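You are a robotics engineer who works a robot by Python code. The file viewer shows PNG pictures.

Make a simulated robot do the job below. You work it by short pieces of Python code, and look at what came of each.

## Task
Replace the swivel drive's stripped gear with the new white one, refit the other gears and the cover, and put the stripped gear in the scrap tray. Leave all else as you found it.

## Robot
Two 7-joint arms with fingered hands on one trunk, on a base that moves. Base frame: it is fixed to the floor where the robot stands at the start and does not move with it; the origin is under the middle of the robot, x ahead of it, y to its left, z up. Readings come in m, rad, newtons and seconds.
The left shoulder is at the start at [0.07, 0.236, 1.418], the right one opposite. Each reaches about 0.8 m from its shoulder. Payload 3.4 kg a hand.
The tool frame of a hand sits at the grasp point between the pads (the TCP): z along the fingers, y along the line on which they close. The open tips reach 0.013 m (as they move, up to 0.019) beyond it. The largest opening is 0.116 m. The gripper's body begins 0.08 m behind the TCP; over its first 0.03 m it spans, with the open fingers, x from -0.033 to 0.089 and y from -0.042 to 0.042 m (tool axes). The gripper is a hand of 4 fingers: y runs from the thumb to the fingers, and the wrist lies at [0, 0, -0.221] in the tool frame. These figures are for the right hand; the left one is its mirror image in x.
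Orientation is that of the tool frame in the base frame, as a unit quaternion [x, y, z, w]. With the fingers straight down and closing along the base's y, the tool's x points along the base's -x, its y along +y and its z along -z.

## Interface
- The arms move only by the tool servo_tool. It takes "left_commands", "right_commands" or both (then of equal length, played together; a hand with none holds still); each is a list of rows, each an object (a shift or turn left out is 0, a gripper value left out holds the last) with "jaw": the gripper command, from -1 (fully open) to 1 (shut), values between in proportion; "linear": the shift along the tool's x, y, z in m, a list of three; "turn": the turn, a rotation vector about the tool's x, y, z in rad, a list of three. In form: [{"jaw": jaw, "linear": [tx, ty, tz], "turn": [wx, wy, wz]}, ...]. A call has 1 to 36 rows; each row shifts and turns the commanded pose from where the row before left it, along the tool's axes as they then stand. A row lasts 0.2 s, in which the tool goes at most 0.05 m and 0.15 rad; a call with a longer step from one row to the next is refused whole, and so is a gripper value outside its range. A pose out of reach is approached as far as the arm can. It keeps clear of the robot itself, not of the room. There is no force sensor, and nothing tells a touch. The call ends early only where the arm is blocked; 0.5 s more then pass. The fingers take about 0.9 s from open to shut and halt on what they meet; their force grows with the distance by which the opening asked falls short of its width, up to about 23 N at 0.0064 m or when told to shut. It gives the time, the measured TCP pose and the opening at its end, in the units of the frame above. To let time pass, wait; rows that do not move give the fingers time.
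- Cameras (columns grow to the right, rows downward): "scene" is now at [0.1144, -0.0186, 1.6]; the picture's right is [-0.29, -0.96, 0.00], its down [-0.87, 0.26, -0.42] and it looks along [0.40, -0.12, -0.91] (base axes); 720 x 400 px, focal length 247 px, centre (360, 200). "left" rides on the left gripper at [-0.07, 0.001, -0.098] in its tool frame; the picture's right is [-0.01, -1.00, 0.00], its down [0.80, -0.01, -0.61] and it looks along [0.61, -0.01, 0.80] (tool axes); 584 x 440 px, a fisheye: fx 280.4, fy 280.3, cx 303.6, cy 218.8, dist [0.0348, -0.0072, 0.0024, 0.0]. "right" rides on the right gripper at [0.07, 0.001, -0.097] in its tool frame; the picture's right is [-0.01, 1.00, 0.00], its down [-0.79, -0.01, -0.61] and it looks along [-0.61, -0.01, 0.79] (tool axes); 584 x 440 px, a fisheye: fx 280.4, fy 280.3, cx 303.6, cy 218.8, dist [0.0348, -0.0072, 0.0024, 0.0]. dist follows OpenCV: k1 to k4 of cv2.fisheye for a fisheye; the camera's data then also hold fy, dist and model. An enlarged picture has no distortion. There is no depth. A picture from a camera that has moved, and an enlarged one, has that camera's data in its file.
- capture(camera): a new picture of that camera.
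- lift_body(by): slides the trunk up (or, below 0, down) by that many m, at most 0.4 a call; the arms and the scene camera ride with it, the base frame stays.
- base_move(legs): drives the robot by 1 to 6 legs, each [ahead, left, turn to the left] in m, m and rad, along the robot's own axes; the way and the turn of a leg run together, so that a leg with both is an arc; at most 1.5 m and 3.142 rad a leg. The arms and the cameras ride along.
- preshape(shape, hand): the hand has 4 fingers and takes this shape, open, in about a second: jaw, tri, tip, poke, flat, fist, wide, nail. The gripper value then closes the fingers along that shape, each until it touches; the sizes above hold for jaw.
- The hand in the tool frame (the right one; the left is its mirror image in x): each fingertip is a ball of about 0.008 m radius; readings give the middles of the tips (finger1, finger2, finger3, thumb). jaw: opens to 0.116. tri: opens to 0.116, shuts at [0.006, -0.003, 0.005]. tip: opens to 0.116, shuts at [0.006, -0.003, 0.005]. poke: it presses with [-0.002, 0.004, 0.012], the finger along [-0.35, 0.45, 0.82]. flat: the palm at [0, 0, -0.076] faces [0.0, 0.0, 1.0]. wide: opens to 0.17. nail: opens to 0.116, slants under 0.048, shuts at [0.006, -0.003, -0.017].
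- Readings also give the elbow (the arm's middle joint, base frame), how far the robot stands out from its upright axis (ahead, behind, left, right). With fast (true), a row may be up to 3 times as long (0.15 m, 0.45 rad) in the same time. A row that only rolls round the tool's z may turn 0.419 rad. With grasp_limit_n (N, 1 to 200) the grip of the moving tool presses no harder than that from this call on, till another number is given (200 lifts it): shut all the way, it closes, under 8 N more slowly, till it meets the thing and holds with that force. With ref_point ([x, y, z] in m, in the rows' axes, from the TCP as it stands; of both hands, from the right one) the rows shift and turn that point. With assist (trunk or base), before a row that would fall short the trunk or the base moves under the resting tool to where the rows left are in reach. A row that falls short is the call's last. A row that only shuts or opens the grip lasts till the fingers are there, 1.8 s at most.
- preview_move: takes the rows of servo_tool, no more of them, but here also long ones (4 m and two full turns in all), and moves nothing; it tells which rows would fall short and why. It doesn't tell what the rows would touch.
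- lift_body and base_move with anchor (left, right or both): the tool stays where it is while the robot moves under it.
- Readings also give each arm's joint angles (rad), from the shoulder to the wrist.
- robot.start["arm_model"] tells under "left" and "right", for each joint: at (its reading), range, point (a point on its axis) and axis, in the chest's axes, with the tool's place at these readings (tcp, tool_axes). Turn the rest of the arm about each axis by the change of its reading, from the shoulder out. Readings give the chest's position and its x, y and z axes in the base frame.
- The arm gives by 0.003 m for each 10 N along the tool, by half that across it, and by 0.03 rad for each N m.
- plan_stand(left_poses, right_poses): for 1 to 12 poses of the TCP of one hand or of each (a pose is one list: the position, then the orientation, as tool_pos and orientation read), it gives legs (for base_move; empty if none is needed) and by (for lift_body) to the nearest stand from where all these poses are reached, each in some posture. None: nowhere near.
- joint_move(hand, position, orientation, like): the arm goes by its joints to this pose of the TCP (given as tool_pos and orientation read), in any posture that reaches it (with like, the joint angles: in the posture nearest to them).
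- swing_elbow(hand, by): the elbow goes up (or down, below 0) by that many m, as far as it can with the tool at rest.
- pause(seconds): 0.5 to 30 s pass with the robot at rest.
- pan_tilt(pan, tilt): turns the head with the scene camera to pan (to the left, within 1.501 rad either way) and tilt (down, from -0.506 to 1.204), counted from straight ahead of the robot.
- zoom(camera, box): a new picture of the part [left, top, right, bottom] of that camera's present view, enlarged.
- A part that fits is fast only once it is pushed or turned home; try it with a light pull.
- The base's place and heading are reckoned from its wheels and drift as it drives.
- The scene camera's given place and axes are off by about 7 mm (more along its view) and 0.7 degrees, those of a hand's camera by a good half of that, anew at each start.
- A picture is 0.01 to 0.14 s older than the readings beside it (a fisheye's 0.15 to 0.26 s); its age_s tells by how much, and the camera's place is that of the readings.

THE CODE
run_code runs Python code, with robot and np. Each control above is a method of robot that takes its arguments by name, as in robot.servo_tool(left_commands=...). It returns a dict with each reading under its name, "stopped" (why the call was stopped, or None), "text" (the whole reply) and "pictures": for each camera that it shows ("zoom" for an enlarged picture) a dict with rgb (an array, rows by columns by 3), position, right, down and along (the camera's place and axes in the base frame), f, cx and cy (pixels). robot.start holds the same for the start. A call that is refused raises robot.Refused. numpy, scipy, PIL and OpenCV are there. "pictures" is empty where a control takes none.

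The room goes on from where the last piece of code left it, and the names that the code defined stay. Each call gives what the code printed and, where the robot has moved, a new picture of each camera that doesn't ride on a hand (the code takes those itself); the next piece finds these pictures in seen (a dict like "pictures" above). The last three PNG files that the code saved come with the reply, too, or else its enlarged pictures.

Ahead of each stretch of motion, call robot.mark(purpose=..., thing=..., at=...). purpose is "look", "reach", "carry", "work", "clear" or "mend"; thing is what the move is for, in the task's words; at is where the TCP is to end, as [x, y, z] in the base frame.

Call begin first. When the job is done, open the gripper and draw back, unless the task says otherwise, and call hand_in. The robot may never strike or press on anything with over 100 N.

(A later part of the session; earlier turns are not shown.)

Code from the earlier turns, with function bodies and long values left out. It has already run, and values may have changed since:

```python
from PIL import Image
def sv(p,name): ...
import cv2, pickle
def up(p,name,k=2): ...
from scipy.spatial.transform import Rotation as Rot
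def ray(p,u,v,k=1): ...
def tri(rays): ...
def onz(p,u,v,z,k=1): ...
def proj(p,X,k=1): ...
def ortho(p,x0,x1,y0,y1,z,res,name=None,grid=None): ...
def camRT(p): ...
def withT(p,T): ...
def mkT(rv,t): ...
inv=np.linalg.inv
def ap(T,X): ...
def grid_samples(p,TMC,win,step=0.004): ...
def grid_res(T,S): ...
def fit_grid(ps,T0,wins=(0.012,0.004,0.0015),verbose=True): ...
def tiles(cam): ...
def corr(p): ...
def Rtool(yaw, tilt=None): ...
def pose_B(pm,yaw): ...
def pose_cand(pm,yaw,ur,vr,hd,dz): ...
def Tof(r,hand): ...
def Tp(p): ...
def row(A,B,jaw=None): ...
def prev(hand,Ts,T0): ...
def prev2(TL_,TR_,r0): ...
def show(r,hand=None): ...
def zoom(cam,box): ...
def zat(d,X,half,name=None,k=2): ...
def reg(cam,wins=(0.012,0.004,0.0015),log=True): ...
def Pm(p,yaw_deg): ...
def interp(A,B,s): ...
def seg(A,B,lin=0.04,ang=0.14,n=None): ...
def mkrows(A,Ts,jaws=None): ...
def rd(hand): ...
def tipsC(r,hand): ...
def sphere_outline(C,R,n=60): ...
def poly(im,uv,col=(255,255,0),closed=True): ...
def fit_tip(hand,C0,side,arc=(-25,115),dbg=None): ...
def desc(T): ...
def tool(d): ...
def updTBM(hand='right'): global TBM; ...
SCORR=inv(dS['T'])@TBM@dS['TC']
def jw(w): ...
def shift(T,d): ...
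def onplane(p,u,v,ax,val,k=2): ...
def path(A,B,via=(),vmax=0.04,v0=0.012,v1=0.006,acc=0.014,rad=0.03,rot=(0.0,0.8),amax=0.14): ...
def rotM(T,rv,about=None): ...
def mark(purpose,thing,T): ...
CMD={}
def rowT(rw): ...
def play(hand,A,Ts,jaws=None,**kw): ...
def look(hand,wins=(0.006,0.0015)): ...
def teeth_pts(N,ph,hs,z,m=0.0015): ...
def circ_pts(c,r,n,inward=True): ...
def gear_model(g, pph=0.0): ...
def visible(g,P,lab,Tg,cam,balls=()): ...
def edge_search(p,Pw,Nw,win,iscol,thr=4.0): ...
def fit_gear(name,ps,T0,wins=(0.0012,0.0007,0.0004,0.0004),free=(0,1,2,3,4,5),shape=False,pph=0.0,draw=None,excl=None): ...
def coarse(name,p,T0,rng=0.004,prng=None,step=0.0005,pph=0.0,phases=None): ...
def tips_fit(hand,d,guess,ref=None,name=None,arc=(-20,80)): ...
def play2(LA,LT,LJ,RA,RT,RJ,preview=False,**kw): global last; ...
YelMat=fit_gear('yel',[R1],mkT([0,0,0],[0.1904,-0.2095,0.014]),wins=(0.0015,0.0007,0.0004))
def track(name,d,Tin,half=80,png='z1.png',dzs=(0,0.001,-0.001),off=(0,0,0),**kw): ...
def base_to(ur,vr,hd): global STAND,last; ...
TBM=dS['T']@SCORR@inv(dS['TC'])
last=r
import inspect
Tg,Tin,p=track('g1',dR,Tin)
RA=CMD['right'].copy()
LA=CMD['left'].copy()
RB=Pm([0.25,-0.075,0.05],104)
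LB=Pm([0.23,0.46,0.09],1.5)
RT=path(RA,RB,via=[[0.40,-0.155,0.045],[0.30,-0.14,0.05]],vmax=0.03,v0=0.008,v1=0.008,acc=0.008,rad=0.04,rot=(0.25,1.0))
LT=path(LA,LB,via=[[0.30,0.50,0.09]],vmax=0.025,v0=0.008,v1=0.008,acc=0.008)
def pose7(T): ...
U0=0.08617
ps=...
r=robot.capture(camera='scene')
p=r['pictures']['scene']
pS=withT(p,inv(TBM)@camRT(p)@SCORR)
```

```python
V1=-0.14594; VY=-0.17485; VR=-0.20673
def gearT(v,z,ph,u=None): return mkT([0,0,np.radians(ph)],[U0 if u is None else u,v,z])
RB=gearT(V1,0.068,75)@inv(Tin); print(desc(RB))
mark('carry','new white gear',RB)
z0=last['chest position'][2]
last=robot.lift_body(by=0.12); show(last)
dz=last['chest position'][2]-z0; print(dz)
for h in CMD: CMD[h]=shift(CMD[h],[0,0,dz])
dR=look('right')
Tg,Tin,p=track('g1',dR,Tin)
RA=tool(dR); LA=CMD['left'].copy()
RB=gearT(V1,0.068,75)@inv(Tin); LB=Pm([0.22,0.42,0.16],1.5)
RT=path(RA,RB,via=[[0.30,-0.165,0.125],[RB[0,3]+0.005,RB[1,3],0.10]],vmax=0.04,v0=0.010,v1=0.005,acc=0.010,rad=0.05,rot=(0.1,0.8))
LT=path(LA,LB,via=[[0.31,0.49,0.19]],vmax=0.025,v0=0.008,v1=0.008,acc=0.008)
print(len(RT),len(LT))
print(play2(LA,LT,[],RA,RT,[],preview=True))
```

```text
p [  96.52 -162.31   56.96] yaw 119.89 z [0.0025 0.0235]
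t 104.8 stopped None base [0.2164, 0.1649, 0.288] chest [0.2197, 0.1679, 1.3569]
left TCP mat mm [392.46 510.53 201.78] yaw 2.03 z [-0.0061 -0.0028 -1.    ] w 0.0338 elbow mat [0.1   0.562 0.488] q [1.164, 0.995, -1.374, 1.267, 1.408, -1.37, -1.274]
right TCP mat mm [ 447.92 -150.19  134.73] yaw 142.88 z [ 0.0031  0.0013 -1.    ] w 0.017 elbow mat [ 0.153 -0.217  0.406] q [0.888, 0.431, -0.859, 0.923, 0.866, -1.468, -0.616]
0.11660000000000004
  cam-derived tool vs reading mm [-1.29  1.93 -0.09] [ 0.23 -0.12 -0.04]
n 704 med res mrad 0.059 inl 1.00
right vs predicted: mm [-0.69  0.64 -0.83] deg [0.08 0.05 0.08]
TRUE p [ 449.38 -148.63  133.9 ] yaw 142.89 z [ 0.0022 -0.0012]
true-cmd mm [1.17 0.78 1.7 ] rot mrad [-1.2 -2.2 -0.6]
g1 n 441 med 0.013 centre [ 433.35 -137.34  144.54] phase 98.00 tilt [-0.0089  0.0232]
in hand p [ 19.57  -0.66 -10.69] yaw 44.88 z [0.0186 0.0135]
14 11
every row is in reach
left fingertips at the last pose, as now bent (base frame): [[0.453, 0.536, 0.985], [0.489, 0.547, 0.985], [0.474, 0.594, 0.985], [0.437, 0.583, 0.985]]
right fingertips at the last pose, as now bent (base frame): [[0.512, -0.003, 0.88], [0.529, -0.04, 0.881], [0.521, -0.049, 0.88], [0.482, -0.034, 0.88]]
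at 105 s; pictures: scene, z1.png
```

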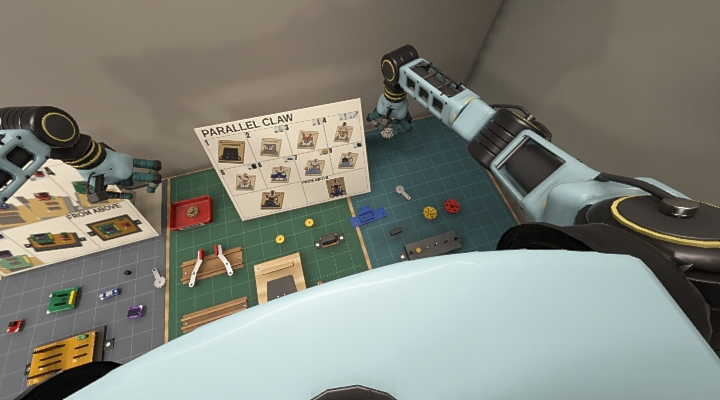

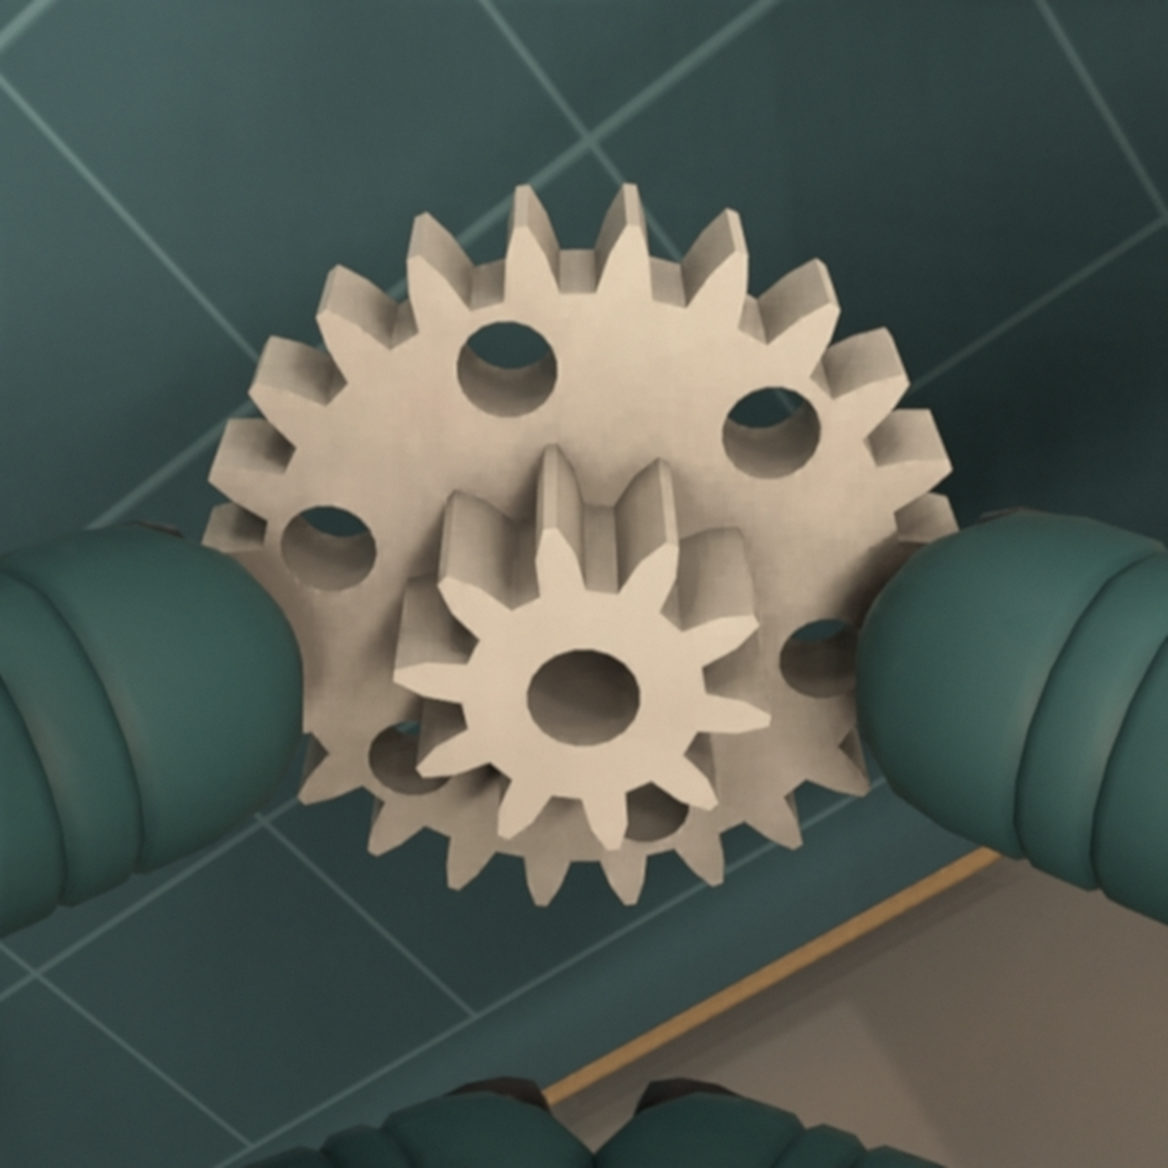

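```python
CMD['right']=RA.copy()
RT=RT+[RT[-1]]*2
play2(LA,LT,[],RA,RT,[])
print([l for l in last['text'].split('\n') if 'short' in l or 'reach' in l])
dR=look('right')
Tg,Tin,p=track('g1',dR,Tin,half=110)
up(dR['p'],'a.png',2)
```

```text
t 108.1 stopped None base [0.2164, 0.1649, 0.288] chest [0.2185, 0.1666, 1.3589]
left TCP mat mm [218.49 421.39 165.28] yaw 2.03 z [-0.0058 -0.0008 -1.    ] w 0.0341 elbow mat [0.006 0.605 0.505] q [0.918, 1.356, -1.445, 2.108, 1.18, -1.211, -0.728]
right TCP mat mm [  95.31 -163.25   59.49] yaw 120.07 z [-0.0039  0.0241 -0.9997] w 0.017 elbow mat [-0.062 -0.377  0.441] q [-0.229, 1.218, -0.759, 2.189, 0.623, -1.082, 0.447]
[]
  cam-derived tool vs reading mm [-1.07  1.01  0.39] [-0.05 -0.01  0.17]
n 562 med res mrad 0.152 inl 1.00
right vs predicted: mm [-1.1  -0.29  1.58] deg [ 0.03 -0.07 -0.06]
TRUE p [  95.47 -163.97   60.63] yaw 119.91 z [-0.0047  0.0242]
true-cmd mm [-1.04 -1.63  3.67] rot mrad [1.3 7.1 0.6]
g1 n 425 med 0.023 centre [  84.69 -148.16   71.57] phase 75.03 tilt [-0.0253 -0.0169]
in hand p [ 19.33  -1.38 -10.51] yaw 44.87 z [ 0.0212 -0.0224]
at 108 s; pictures: scene, z1.png, a.png
```

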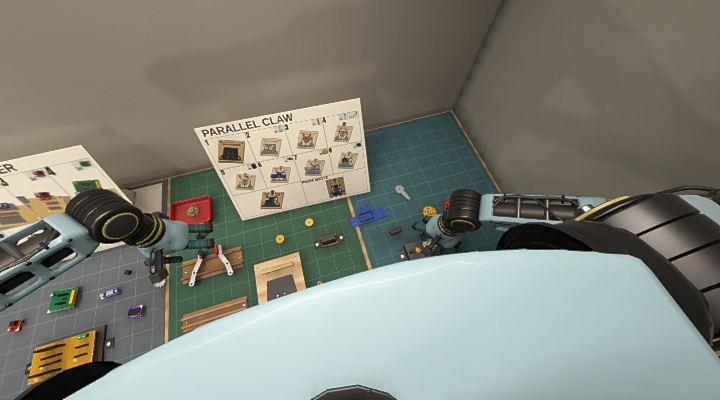

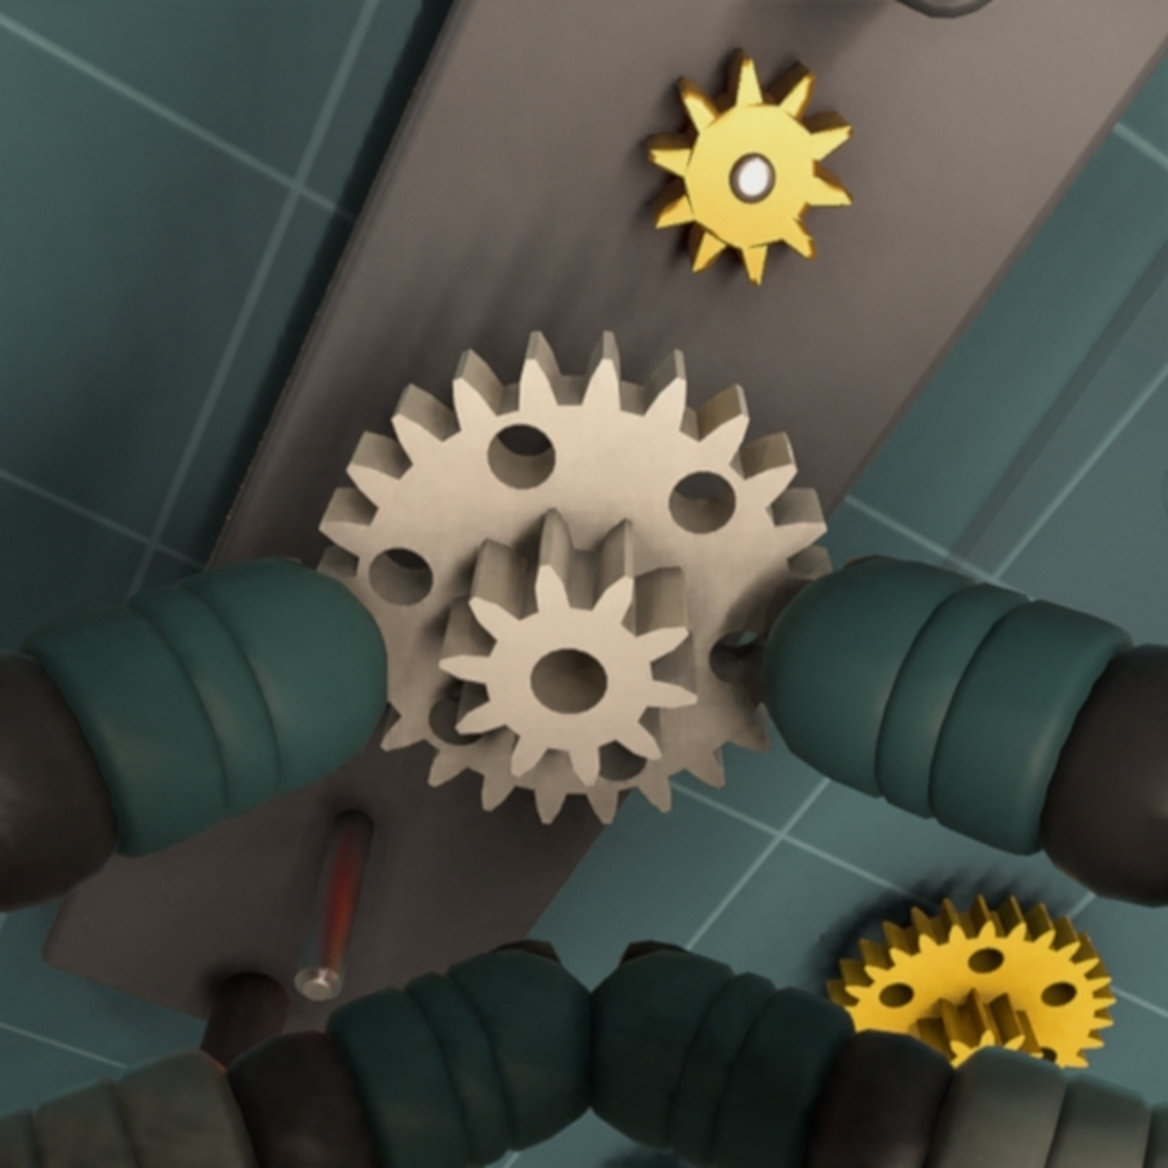

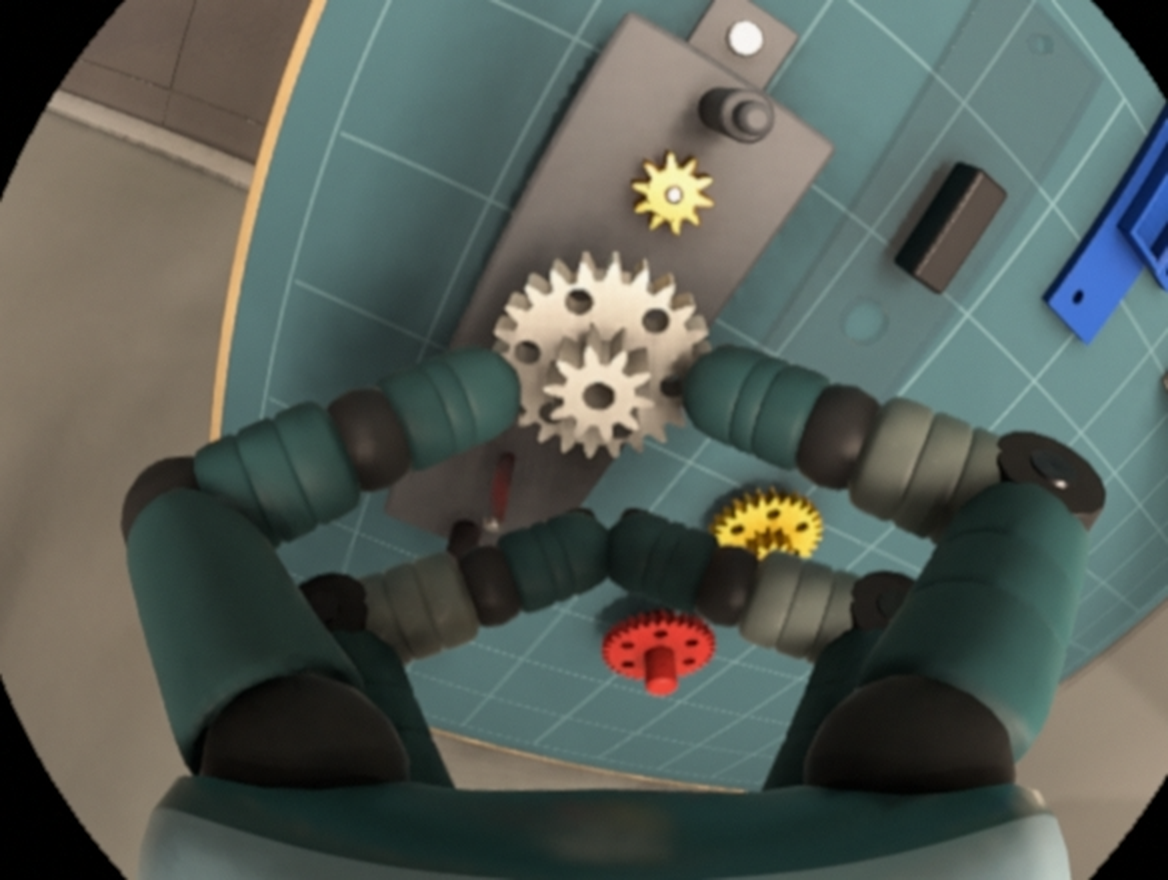

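```python
dR=look('right')
Tg,Tin,p=track('g1',dR,Tin,half=110,png=None)
def overlay(p,pts,name,k=2,col=(0,255,0)):
    im=cv2.resize(p['rgb'],None,fx=k,fy=k,interpolation=cv2.INTER_CUBIC)
    for q in proj(p,np.array(pts),k): cv2.circle(im,(int(round(q[0]*16)),int(round(q[1]*16))),20,col,-1,cv2.LINE_AA,4)
    Image.fromarray(im).save(name)
def circ(c,r,n=24,ph=0): 
    a=np.linspace(0,2*np.pi,n,endpoint=False)+ph; return np.array(c)+np.c_[r*np.cos(a),r*np.sin(a),0*a]
pm=zat(dR,np.array([U0,-0.1199,0.038]),37)
overlay(pm,np.vstack([circ([U0,-0.1199,0.038],0.009,10,np.pi/2),circ([U0,-0.1199,0.038],0.0018)]),'z1.png')
pr=zat(dR,np.array([U0,VR,0.045]),37)
overlay(pr,np.vstack([circ([U0,VR,0.0297],0.0022,12),circ([U0,VR,0.058],0.0012,12)]),'z2.png')
```

```text
cam-derived tool vs reading mm [-1.07  1.01  0.39] [-0.05 -0.01  0.17]
n 562 med res mrad 0.145 inl 1.00
right vs predicted: mm [-1.1  -0.28  1.58] deg [ 0.03 -0.07 -0.06]
TRUE p [  95.47 -163.96   60.63] yaw 119.91 z [-0.0047  0.0242]
true-cmd mm [-1.04 -1.63  3.67] rot mrad [1.3 7.1 0.6]
g1 n 426 med 0.024 centre [  84.7  -148.16   71.6 ] phase 75.04 tilt [-0.0252 -0.0165]
in hand p [ 19.33  -1.37 -10.54] yaw 44.86 z [ 0.0215 -0.022 ]
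at 108 s; pictures: z1.png, z2.png
```

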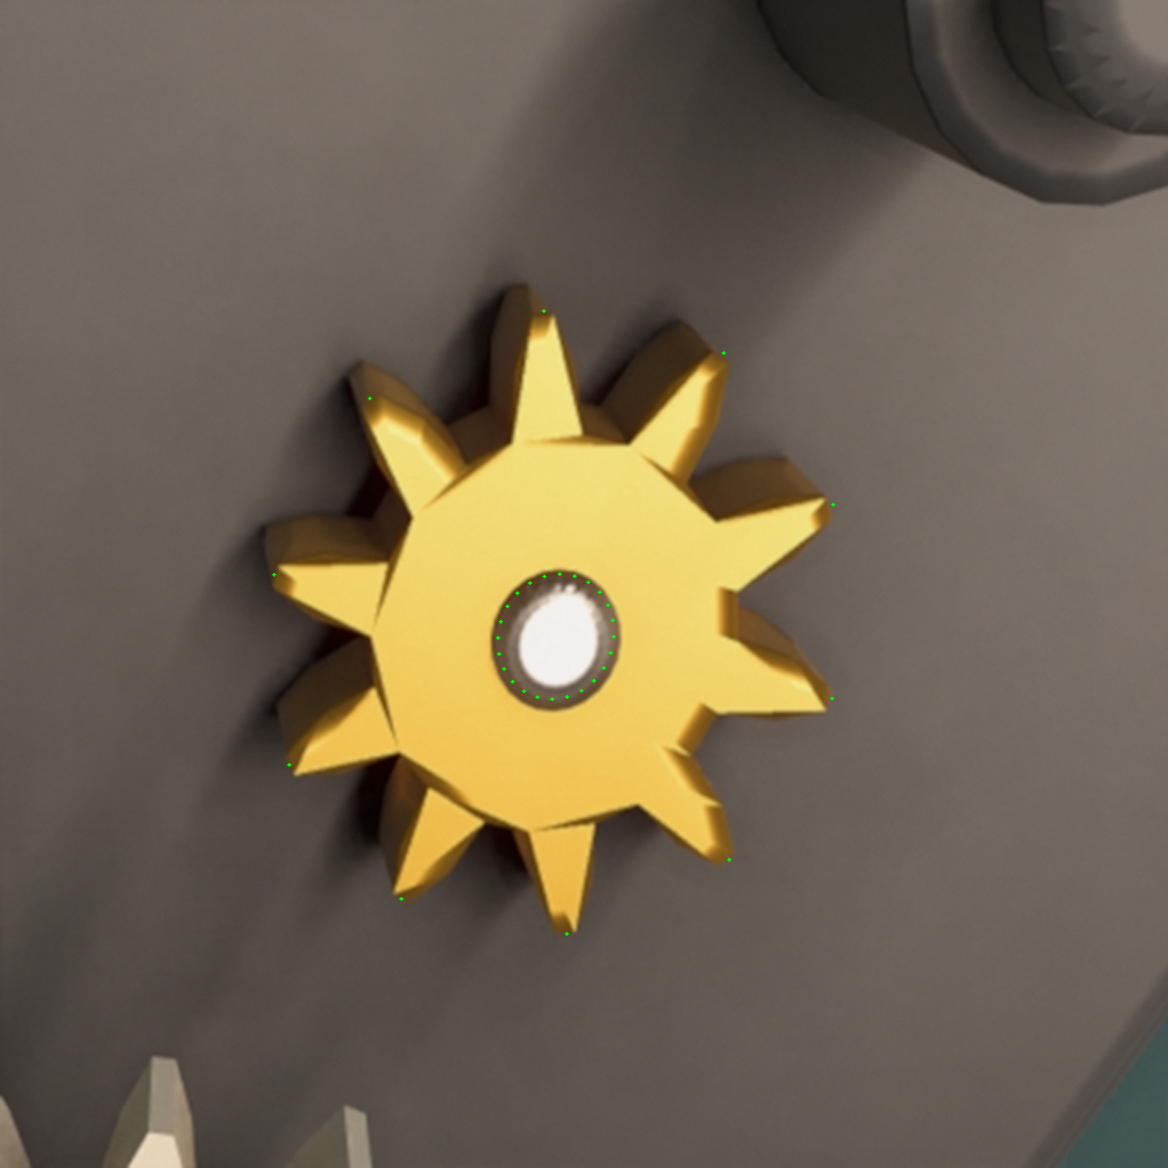

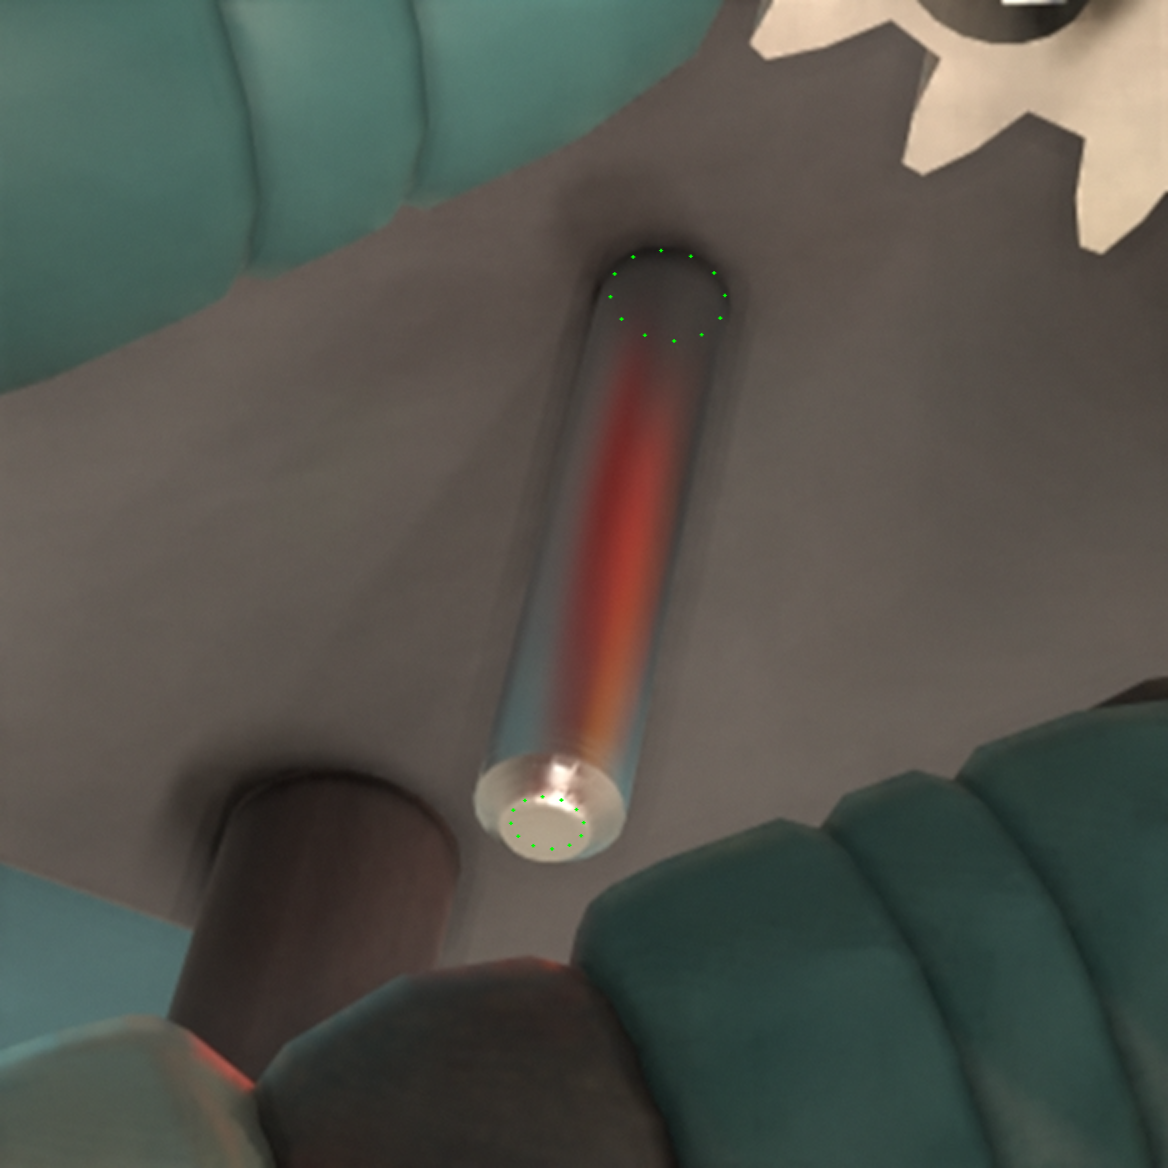

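```python
RA=tool(dR); CMD['right']=RA.copy()
RB=gearT(V1,0.054,75)@inv(Tin); print(desc(RB))
mark('carry','new white gear',gearT(V1,0.0365,75)@inv(Tin))
RT=[interp(RA,RB,s) for s in (0.3,0.65,0.9,1,1,1)]
play('right',RA,RT)
dR=look('right')
Tg,Tin,p=track('g1',dR,Tin,half=110)
```

```text
p [  96.66 -161.93   43.02] yaw 119.85 z [-0.0298  0.0077]
t 109.5 stopped None base [0.2164, 0.165, 0.288] chest [0.2185, 0.1666, 1.3589]
right TCP mat mm [  96.02 -163.34   42.19] yaw 119.96 z [-0.0203  0.0065 -0.9998] w 0.0171 elbow mat [-0.066 -0.365  0.424] q [-0.204, 1.145, -0.784, 2.119, 0.6, -1.11, 0.415]
 tips [[0.0189, 0.0207, -0.0167], [-0.0192, 0.0054, -0.0189], [-0.0193, -0.0055, -0.0176], [0.019, -0.0209, -0.0177]]
  cam-derived tool vs reading mm [-0.34  2.19 -0.03] [-0.2   0.08  0.11]
n 510 med res mrad 0.130 inl 1.00
right vs predicted: mm [-1.1   0.32  0.11] deg [-0.01 -0.1  -0.14]
TRUE p [  96.81 -162.35   42.31] yaw 119.90 z [-0.0204  0.0078]
true-cmd mm [ 0.15 -0.41 -0.71] rot mrad [ 0.1 -9.5  0.7]
g1 n 432 med 0.023 centre [  86.84 -146.01   53.1 ] phase 75.10 tilt [0.0188 0.0167]
in hand p [ 19.31  -0.64 -10.45] yaw 44.84 z [0.0221 0.0108]
at 110 s; pictures: scene, z1.png
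```

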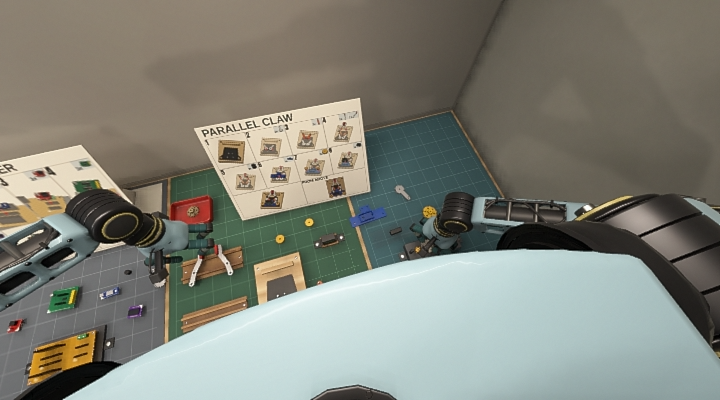

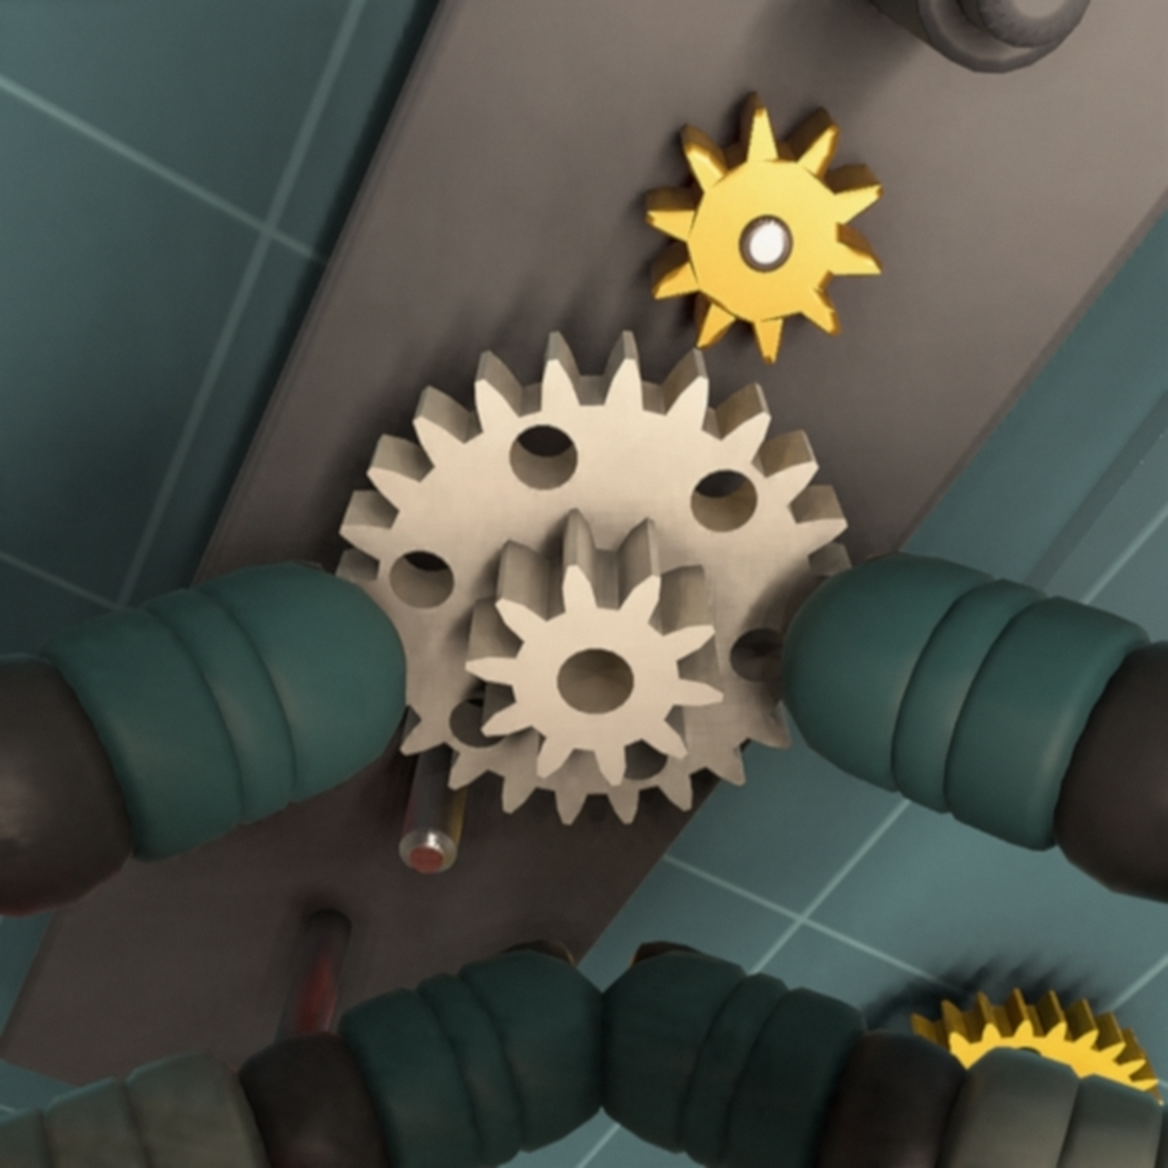

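```python
RA=tool(dR); CMD['right']=RA.copy()
G_=lambda z,ph=75: gearT(V1,z,ph)@inv(Tin)
Bh=G_(0.0525)
RT=[Bh]+[shift(Bh,[0,0,-d]) for d in (0.0005,0.002,0.004,0.006,0.0068,0.0068,0.0068)]
play('right',RA,RT)
dR=look('right')
Tg,Tin,p=track('g1',dR,Tin,half=110)
```

```text
t 111.2 stopped None base [0.2164, 0.1649, 0.288] chest [0.2185, 0.1665, 1.3589]
right TCP mat mm [  96.29 -162.07   34.69] yaw 119.97 z [-0.0066  0.0238 -0.9997] w 0.0168 elbow mat [-0.07  -0.366  0.418] q [-0.213, 1.138, -0.787, 2.098, 0.588, -1.072, 0.41]
 tips [[0.0189, 0.0198, -0.0168], [-0.0192, 0.0054, -0.0189], [-0.0193, -0.0055, -0.0176], [0.0189, -0.0222, -0.0174]]
  cam-derived tool vs reading mm [-1.11  1.47 -0.04] [-0.03 -0.09  0.03]
n 471 med res mrad 0.136 inl 1.00
right vs predicted: mm [-1.23  0.61  0.5 ] deg [ 0.06 -0.12 -0.08]
TRUE p [  96.64 -161.71   35.14] yaw 119.93 z [-0.0081  0.0224]
true-cmd mm [0.32 0.39 0.32] rot mrad [-2.1  6.5  1.8]
g1 n 429 med 0.025 centre [  86.25 -145.68   45.88] phase 75.09 tilt [-0.0068  0.    ]
in hand p [ 19.33  -0.97 -10.29] yaw 44.85 z [ 0.0269 -0.0017]
at 111 s; pictures: scene, z1.png
```

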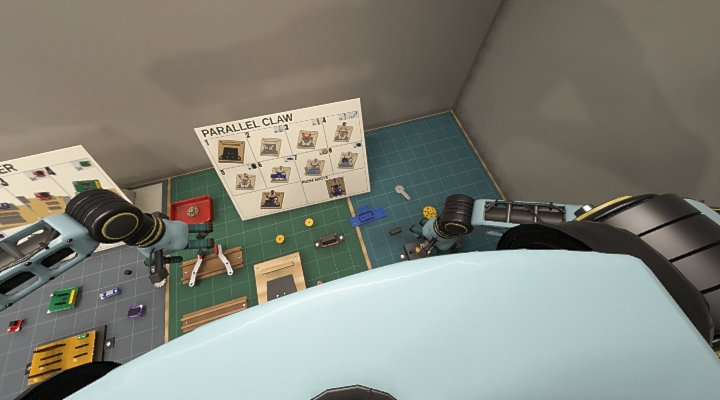

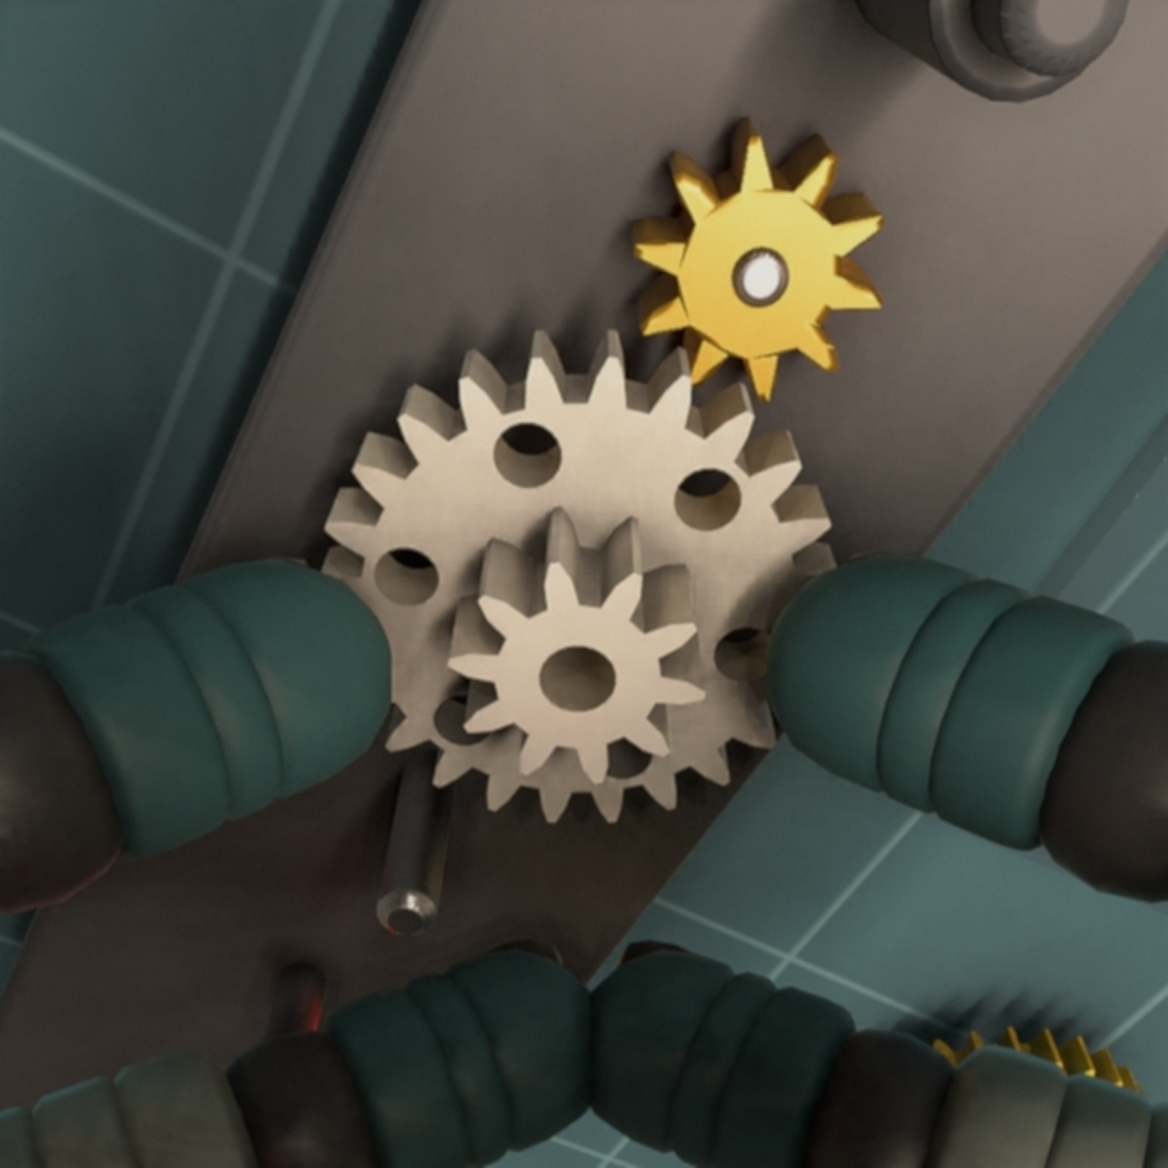

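```python
RA=tool(dR); CMD['right']=RA.copy()
e=np.array([U0,V1,0])-Tg[:3,3]; e[2]=0; e*=0.7
D=Tg[2,3]-0.0362
RT=[shift(RA,e+[0,0,-d]) for d in (0.001,0.003,0.005,0.007,0.0087,D,D,D)]
play('right',RA,RT)
dR=look('right')
Tg,Tin,p=track('g1',dR,Tin,half=110)
```

```text
t 113.0 stopped None base [0.2164, 0.1649, 0.288] chest [0.2182, 0.1666, 1.359]
right TCP mat mm [  95.91 -161.95   26.59] yaw 119.97 z [-0.0082  0.025  -0.9997] w 0.0171 elbow mat [-0.071 -0.364  0.415] q [-0.208, 1.11, -0.798, 2.059, 0.581, -1.058, 0.393]
 tips [[0.0189, 0.0198, -0.0168], [-0.0192, 0.0054, -0.0189], [-0.0193, -0.0055, -0.0176], [0.0189, -0.0222, -0.0174]]
  cam-derived tool vs reading mm [0.46 0.58 0.39] [ 0.03 -0.02  0.07]
n 414 med res mrad 0.128 inl 1.00
right vs predicted: mm [ 0.23 -0.04 -0.69] deg [ 0.01  0.02 -0.04]
TRUE p [  96.44 -161.25   25.51] yaw 119.94 z [-0.0087  0.0244]
true-cmd mm [-0.15  0.64  0.05] rot mrad [2.  0.6 0.2]
g1 n 437 med 0.023 centre [  86.19 -145.66   36.97] phase 75.15 tilt [-0.0026 -0.0006]
in hand p [ 18.91  -1.05 -10.99] yaw 44.80 z [0.0263 0.0021]
at 113 s; pictures: scene, z1.png
```

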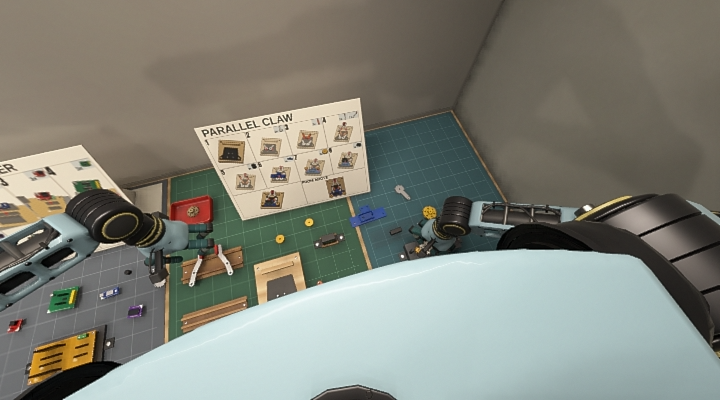

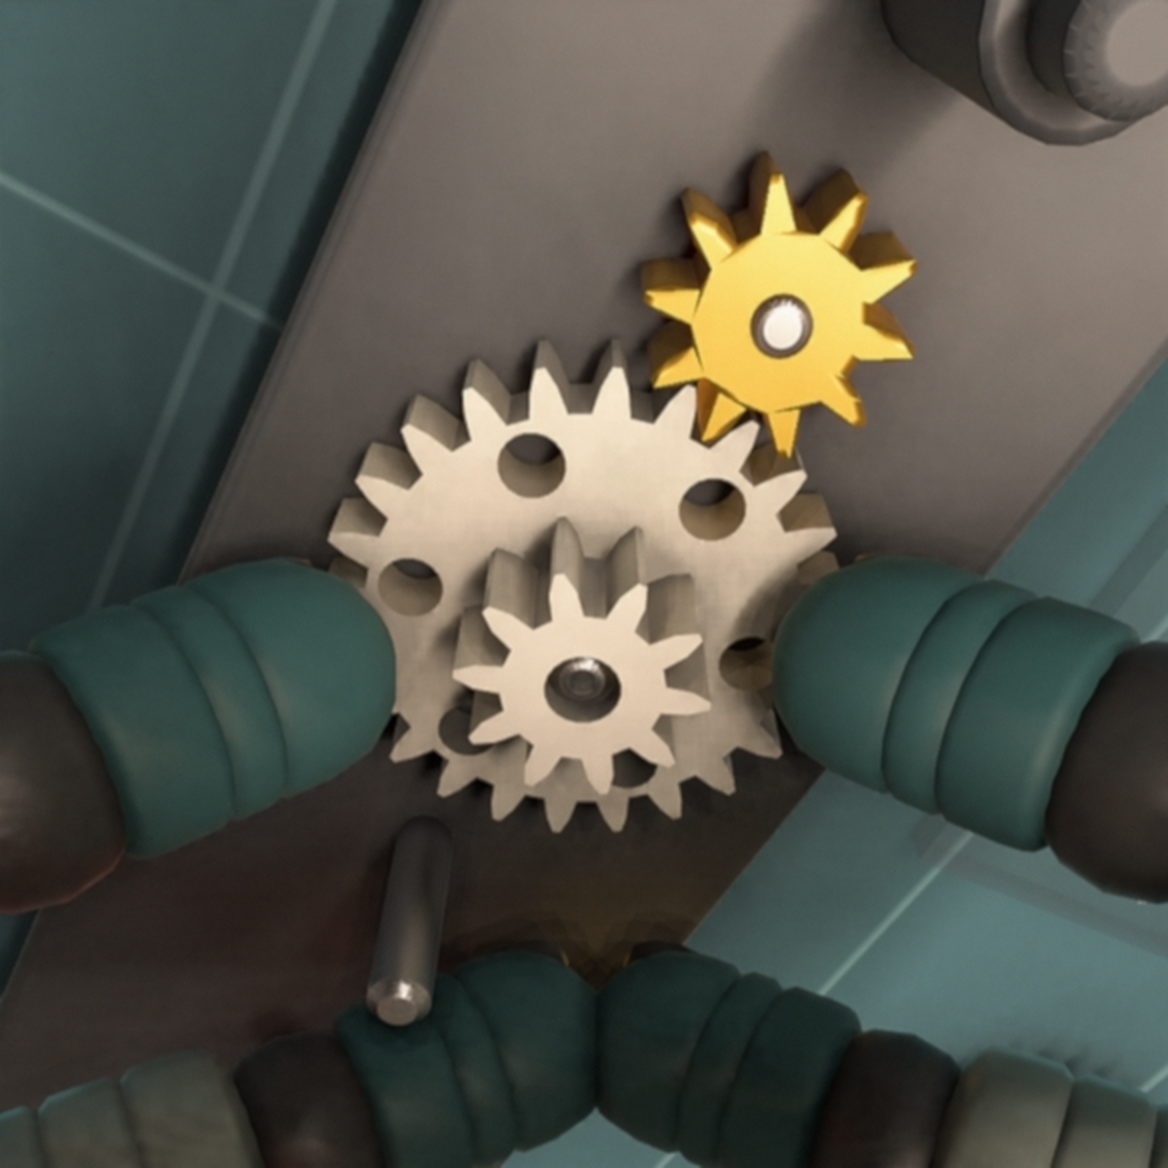

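```python
RA=tool(dR); CMD['right']=RA.copy(); Twhite=Tg.copy()
mark('clear','new white gear',shift(RA,[0,0,0.04]))
RT=[RA,RA]+[shift(RA,[0,0,d]) for d in (0.003,0.009,0.018,0.03,0.038)]
play('right',RA,RT,[jw(0.036)]+[None]*6,grasp_limit_n=20)
dR=look('right')
up(dR['p'],'a.png',2)
Tg,_,p=track('g1',dR,inv(tool(dR))@Twhite,half=70)
```

```text
t 115.5 stopped None base [0.2164, 0.1649, 0.288] chest [0.2185, 0.1666, 1.3589]
right TCP mat mm [  95.51 -160.81   61.79] yaw 119.97 z [-0.0079  0.0222 -0.9997] w 0.0358 elbow mat [-0.064 -0.376  0.44 ] q [-0.225, 1.213, -0.757, 2.199, 0.621, -1.103, 0.452]
 tips [[0.0194, 0.0257, -0.0156], [-0.019, 0.0241, -0.0166], [-0.0192, -0.0244, -0.0168], [0.0189, -0.026, -0.0172]]
  cam-derived tool vs reading mm [ 0.6   0.61 -0.2 ] [ 0.02 -0.13  0.1 ]
n 621 med res mrad 0.175 inl 1.00
right vs predicted: mm [-0.03 -0.97 -2.38] deg [0.11 0.05 0.03]
TRUE p [  95.72 -160.74   59.51] yaw 119.87 z [-0.0071  0.0222]
true-cmd mm [-0.72  0.51 -4.  ] rot mrad [-2.2 -1.6 -1.2]
g1 n 532 med 0.012 centre [  86.37 -145.83   36.79] phase 74.30 tilt [ 0.0013 -0.001 ]
in hand p [17.06 -0.79 23.11] yaw 45.58 z [0.0213 0.0055]
at 115 s; pictures: scene, a.png, z1.png
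```

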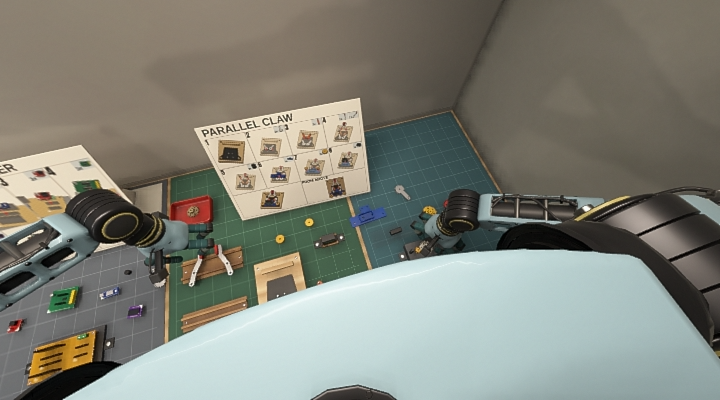

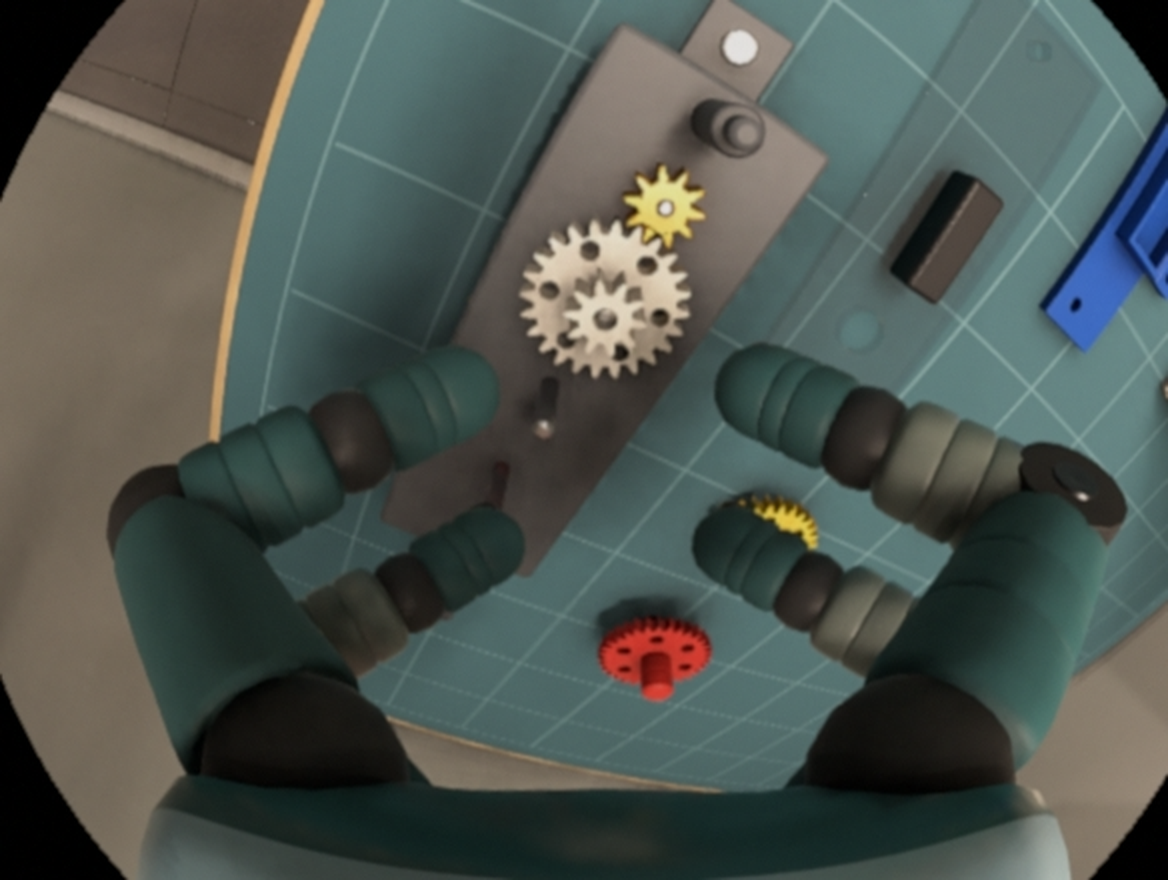

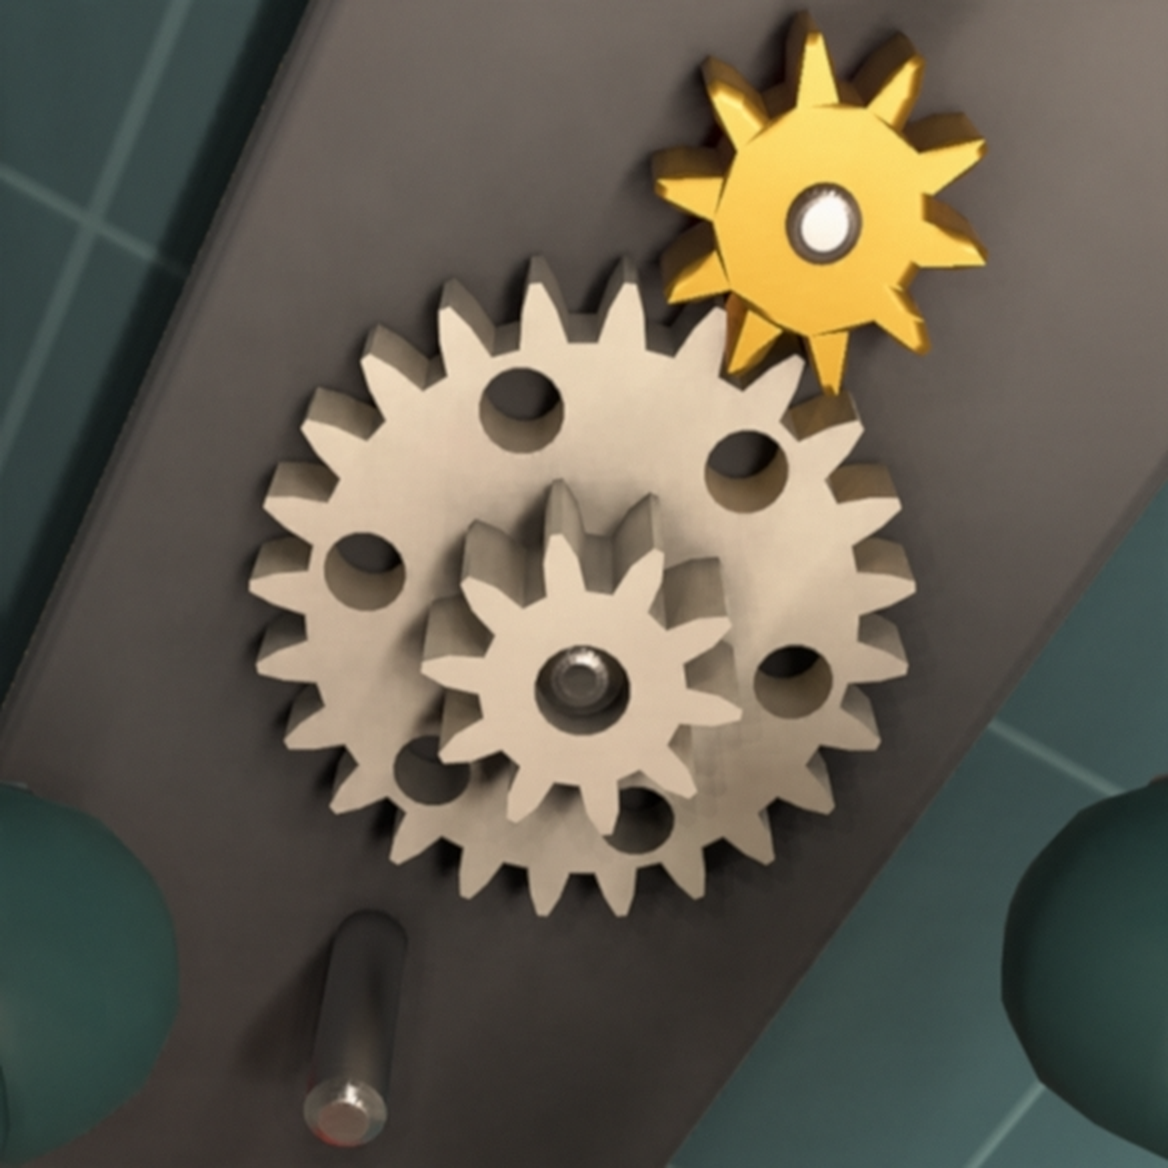

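```python
Twhite=Tg.copy()
RA=CMD['right'].copy()
RB=Pm([0.18994,-0.2105,0.052],90)
mark('reach','yellow gear',Pm([0.18994,-0.2105,0.015],90))
RT=path(RA,RB,via=[[0.14,-0.18,0.068]],vmax=0.03,v0=0.012,v1=0.008,acc=0.01,rot=(0.0,0.95))
print(len(RT))
play('right',RA,RT)
last=robot.preshape(shape='jaw',hand='right'); show(last,'right')
dR=look('right')
up(dR['p'],'a.png',2)
Ty,_,p=track('yel',dR,inv(tool(dR))@YelMat,half=70)
```

```text
6
t 117.2 stopped None base [0.2164, 0.165, 0.288] chest [0.2188, 0.1666, 1.3589]
right TCP mat mm [ 189.12 -209.91   52.21] yaw 90.08 z [ 0.0052  0.004  -1.    ] w 0.0358 elbow mat [-0.045 -0.358  0.406] q [-0.075, 1.072, -0.616, 1.906, 0.808, -1.173, 0.642]
 tips [[0.0194, 0.0257, -0.0156], [-0.019, 0.0241, -0.0166], [-0.0192, -0.0244, -0.0168], [0.0189, -0.026, -0.0172]]
t 118.1 stopped None base [0.2164, 0.165, 0.288] chest [0.2188, 0.1666, 1.3589]
right TCP mat mm [ 189.25 -209.84   52.21] yaw 90.17 z [ 0.0064  0.0024 -1.    ] w 0.1128 elbow mat [-0.045 -0.358  0.406] q [-0.075, 1.072, -0.616, 1.906, 0.806, -1.173, 0.642]
  cam-derived tool vs reading mm [0.  0.9 0.5] [-0.21 -0.09  0.15]
n 592 med res mrad 0.134 inl 0.98
right vs predicted: mm [-1.81 -0.88  0.24] deg [ 0.07 -0.09 -0.08]
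TRUE p [ 188.15 -210.6    51.87] yaw 90.03 z [0.008  0.0022]
true-cmd mm [-1.79 -0.1  -0.13] rot mrad [ 2.2 -8.   0.6]
yel n 580 med 0.015 centre [ 190.02 -209.28   13.81] phase -0.29 tilt [-0.0008  0.0007]
in hand p [ 1.23  1.57 38.07] yaw 90.33 z [0.0029 0.0071]
at 118 s; pictures: scene, a.png, z1.png
```

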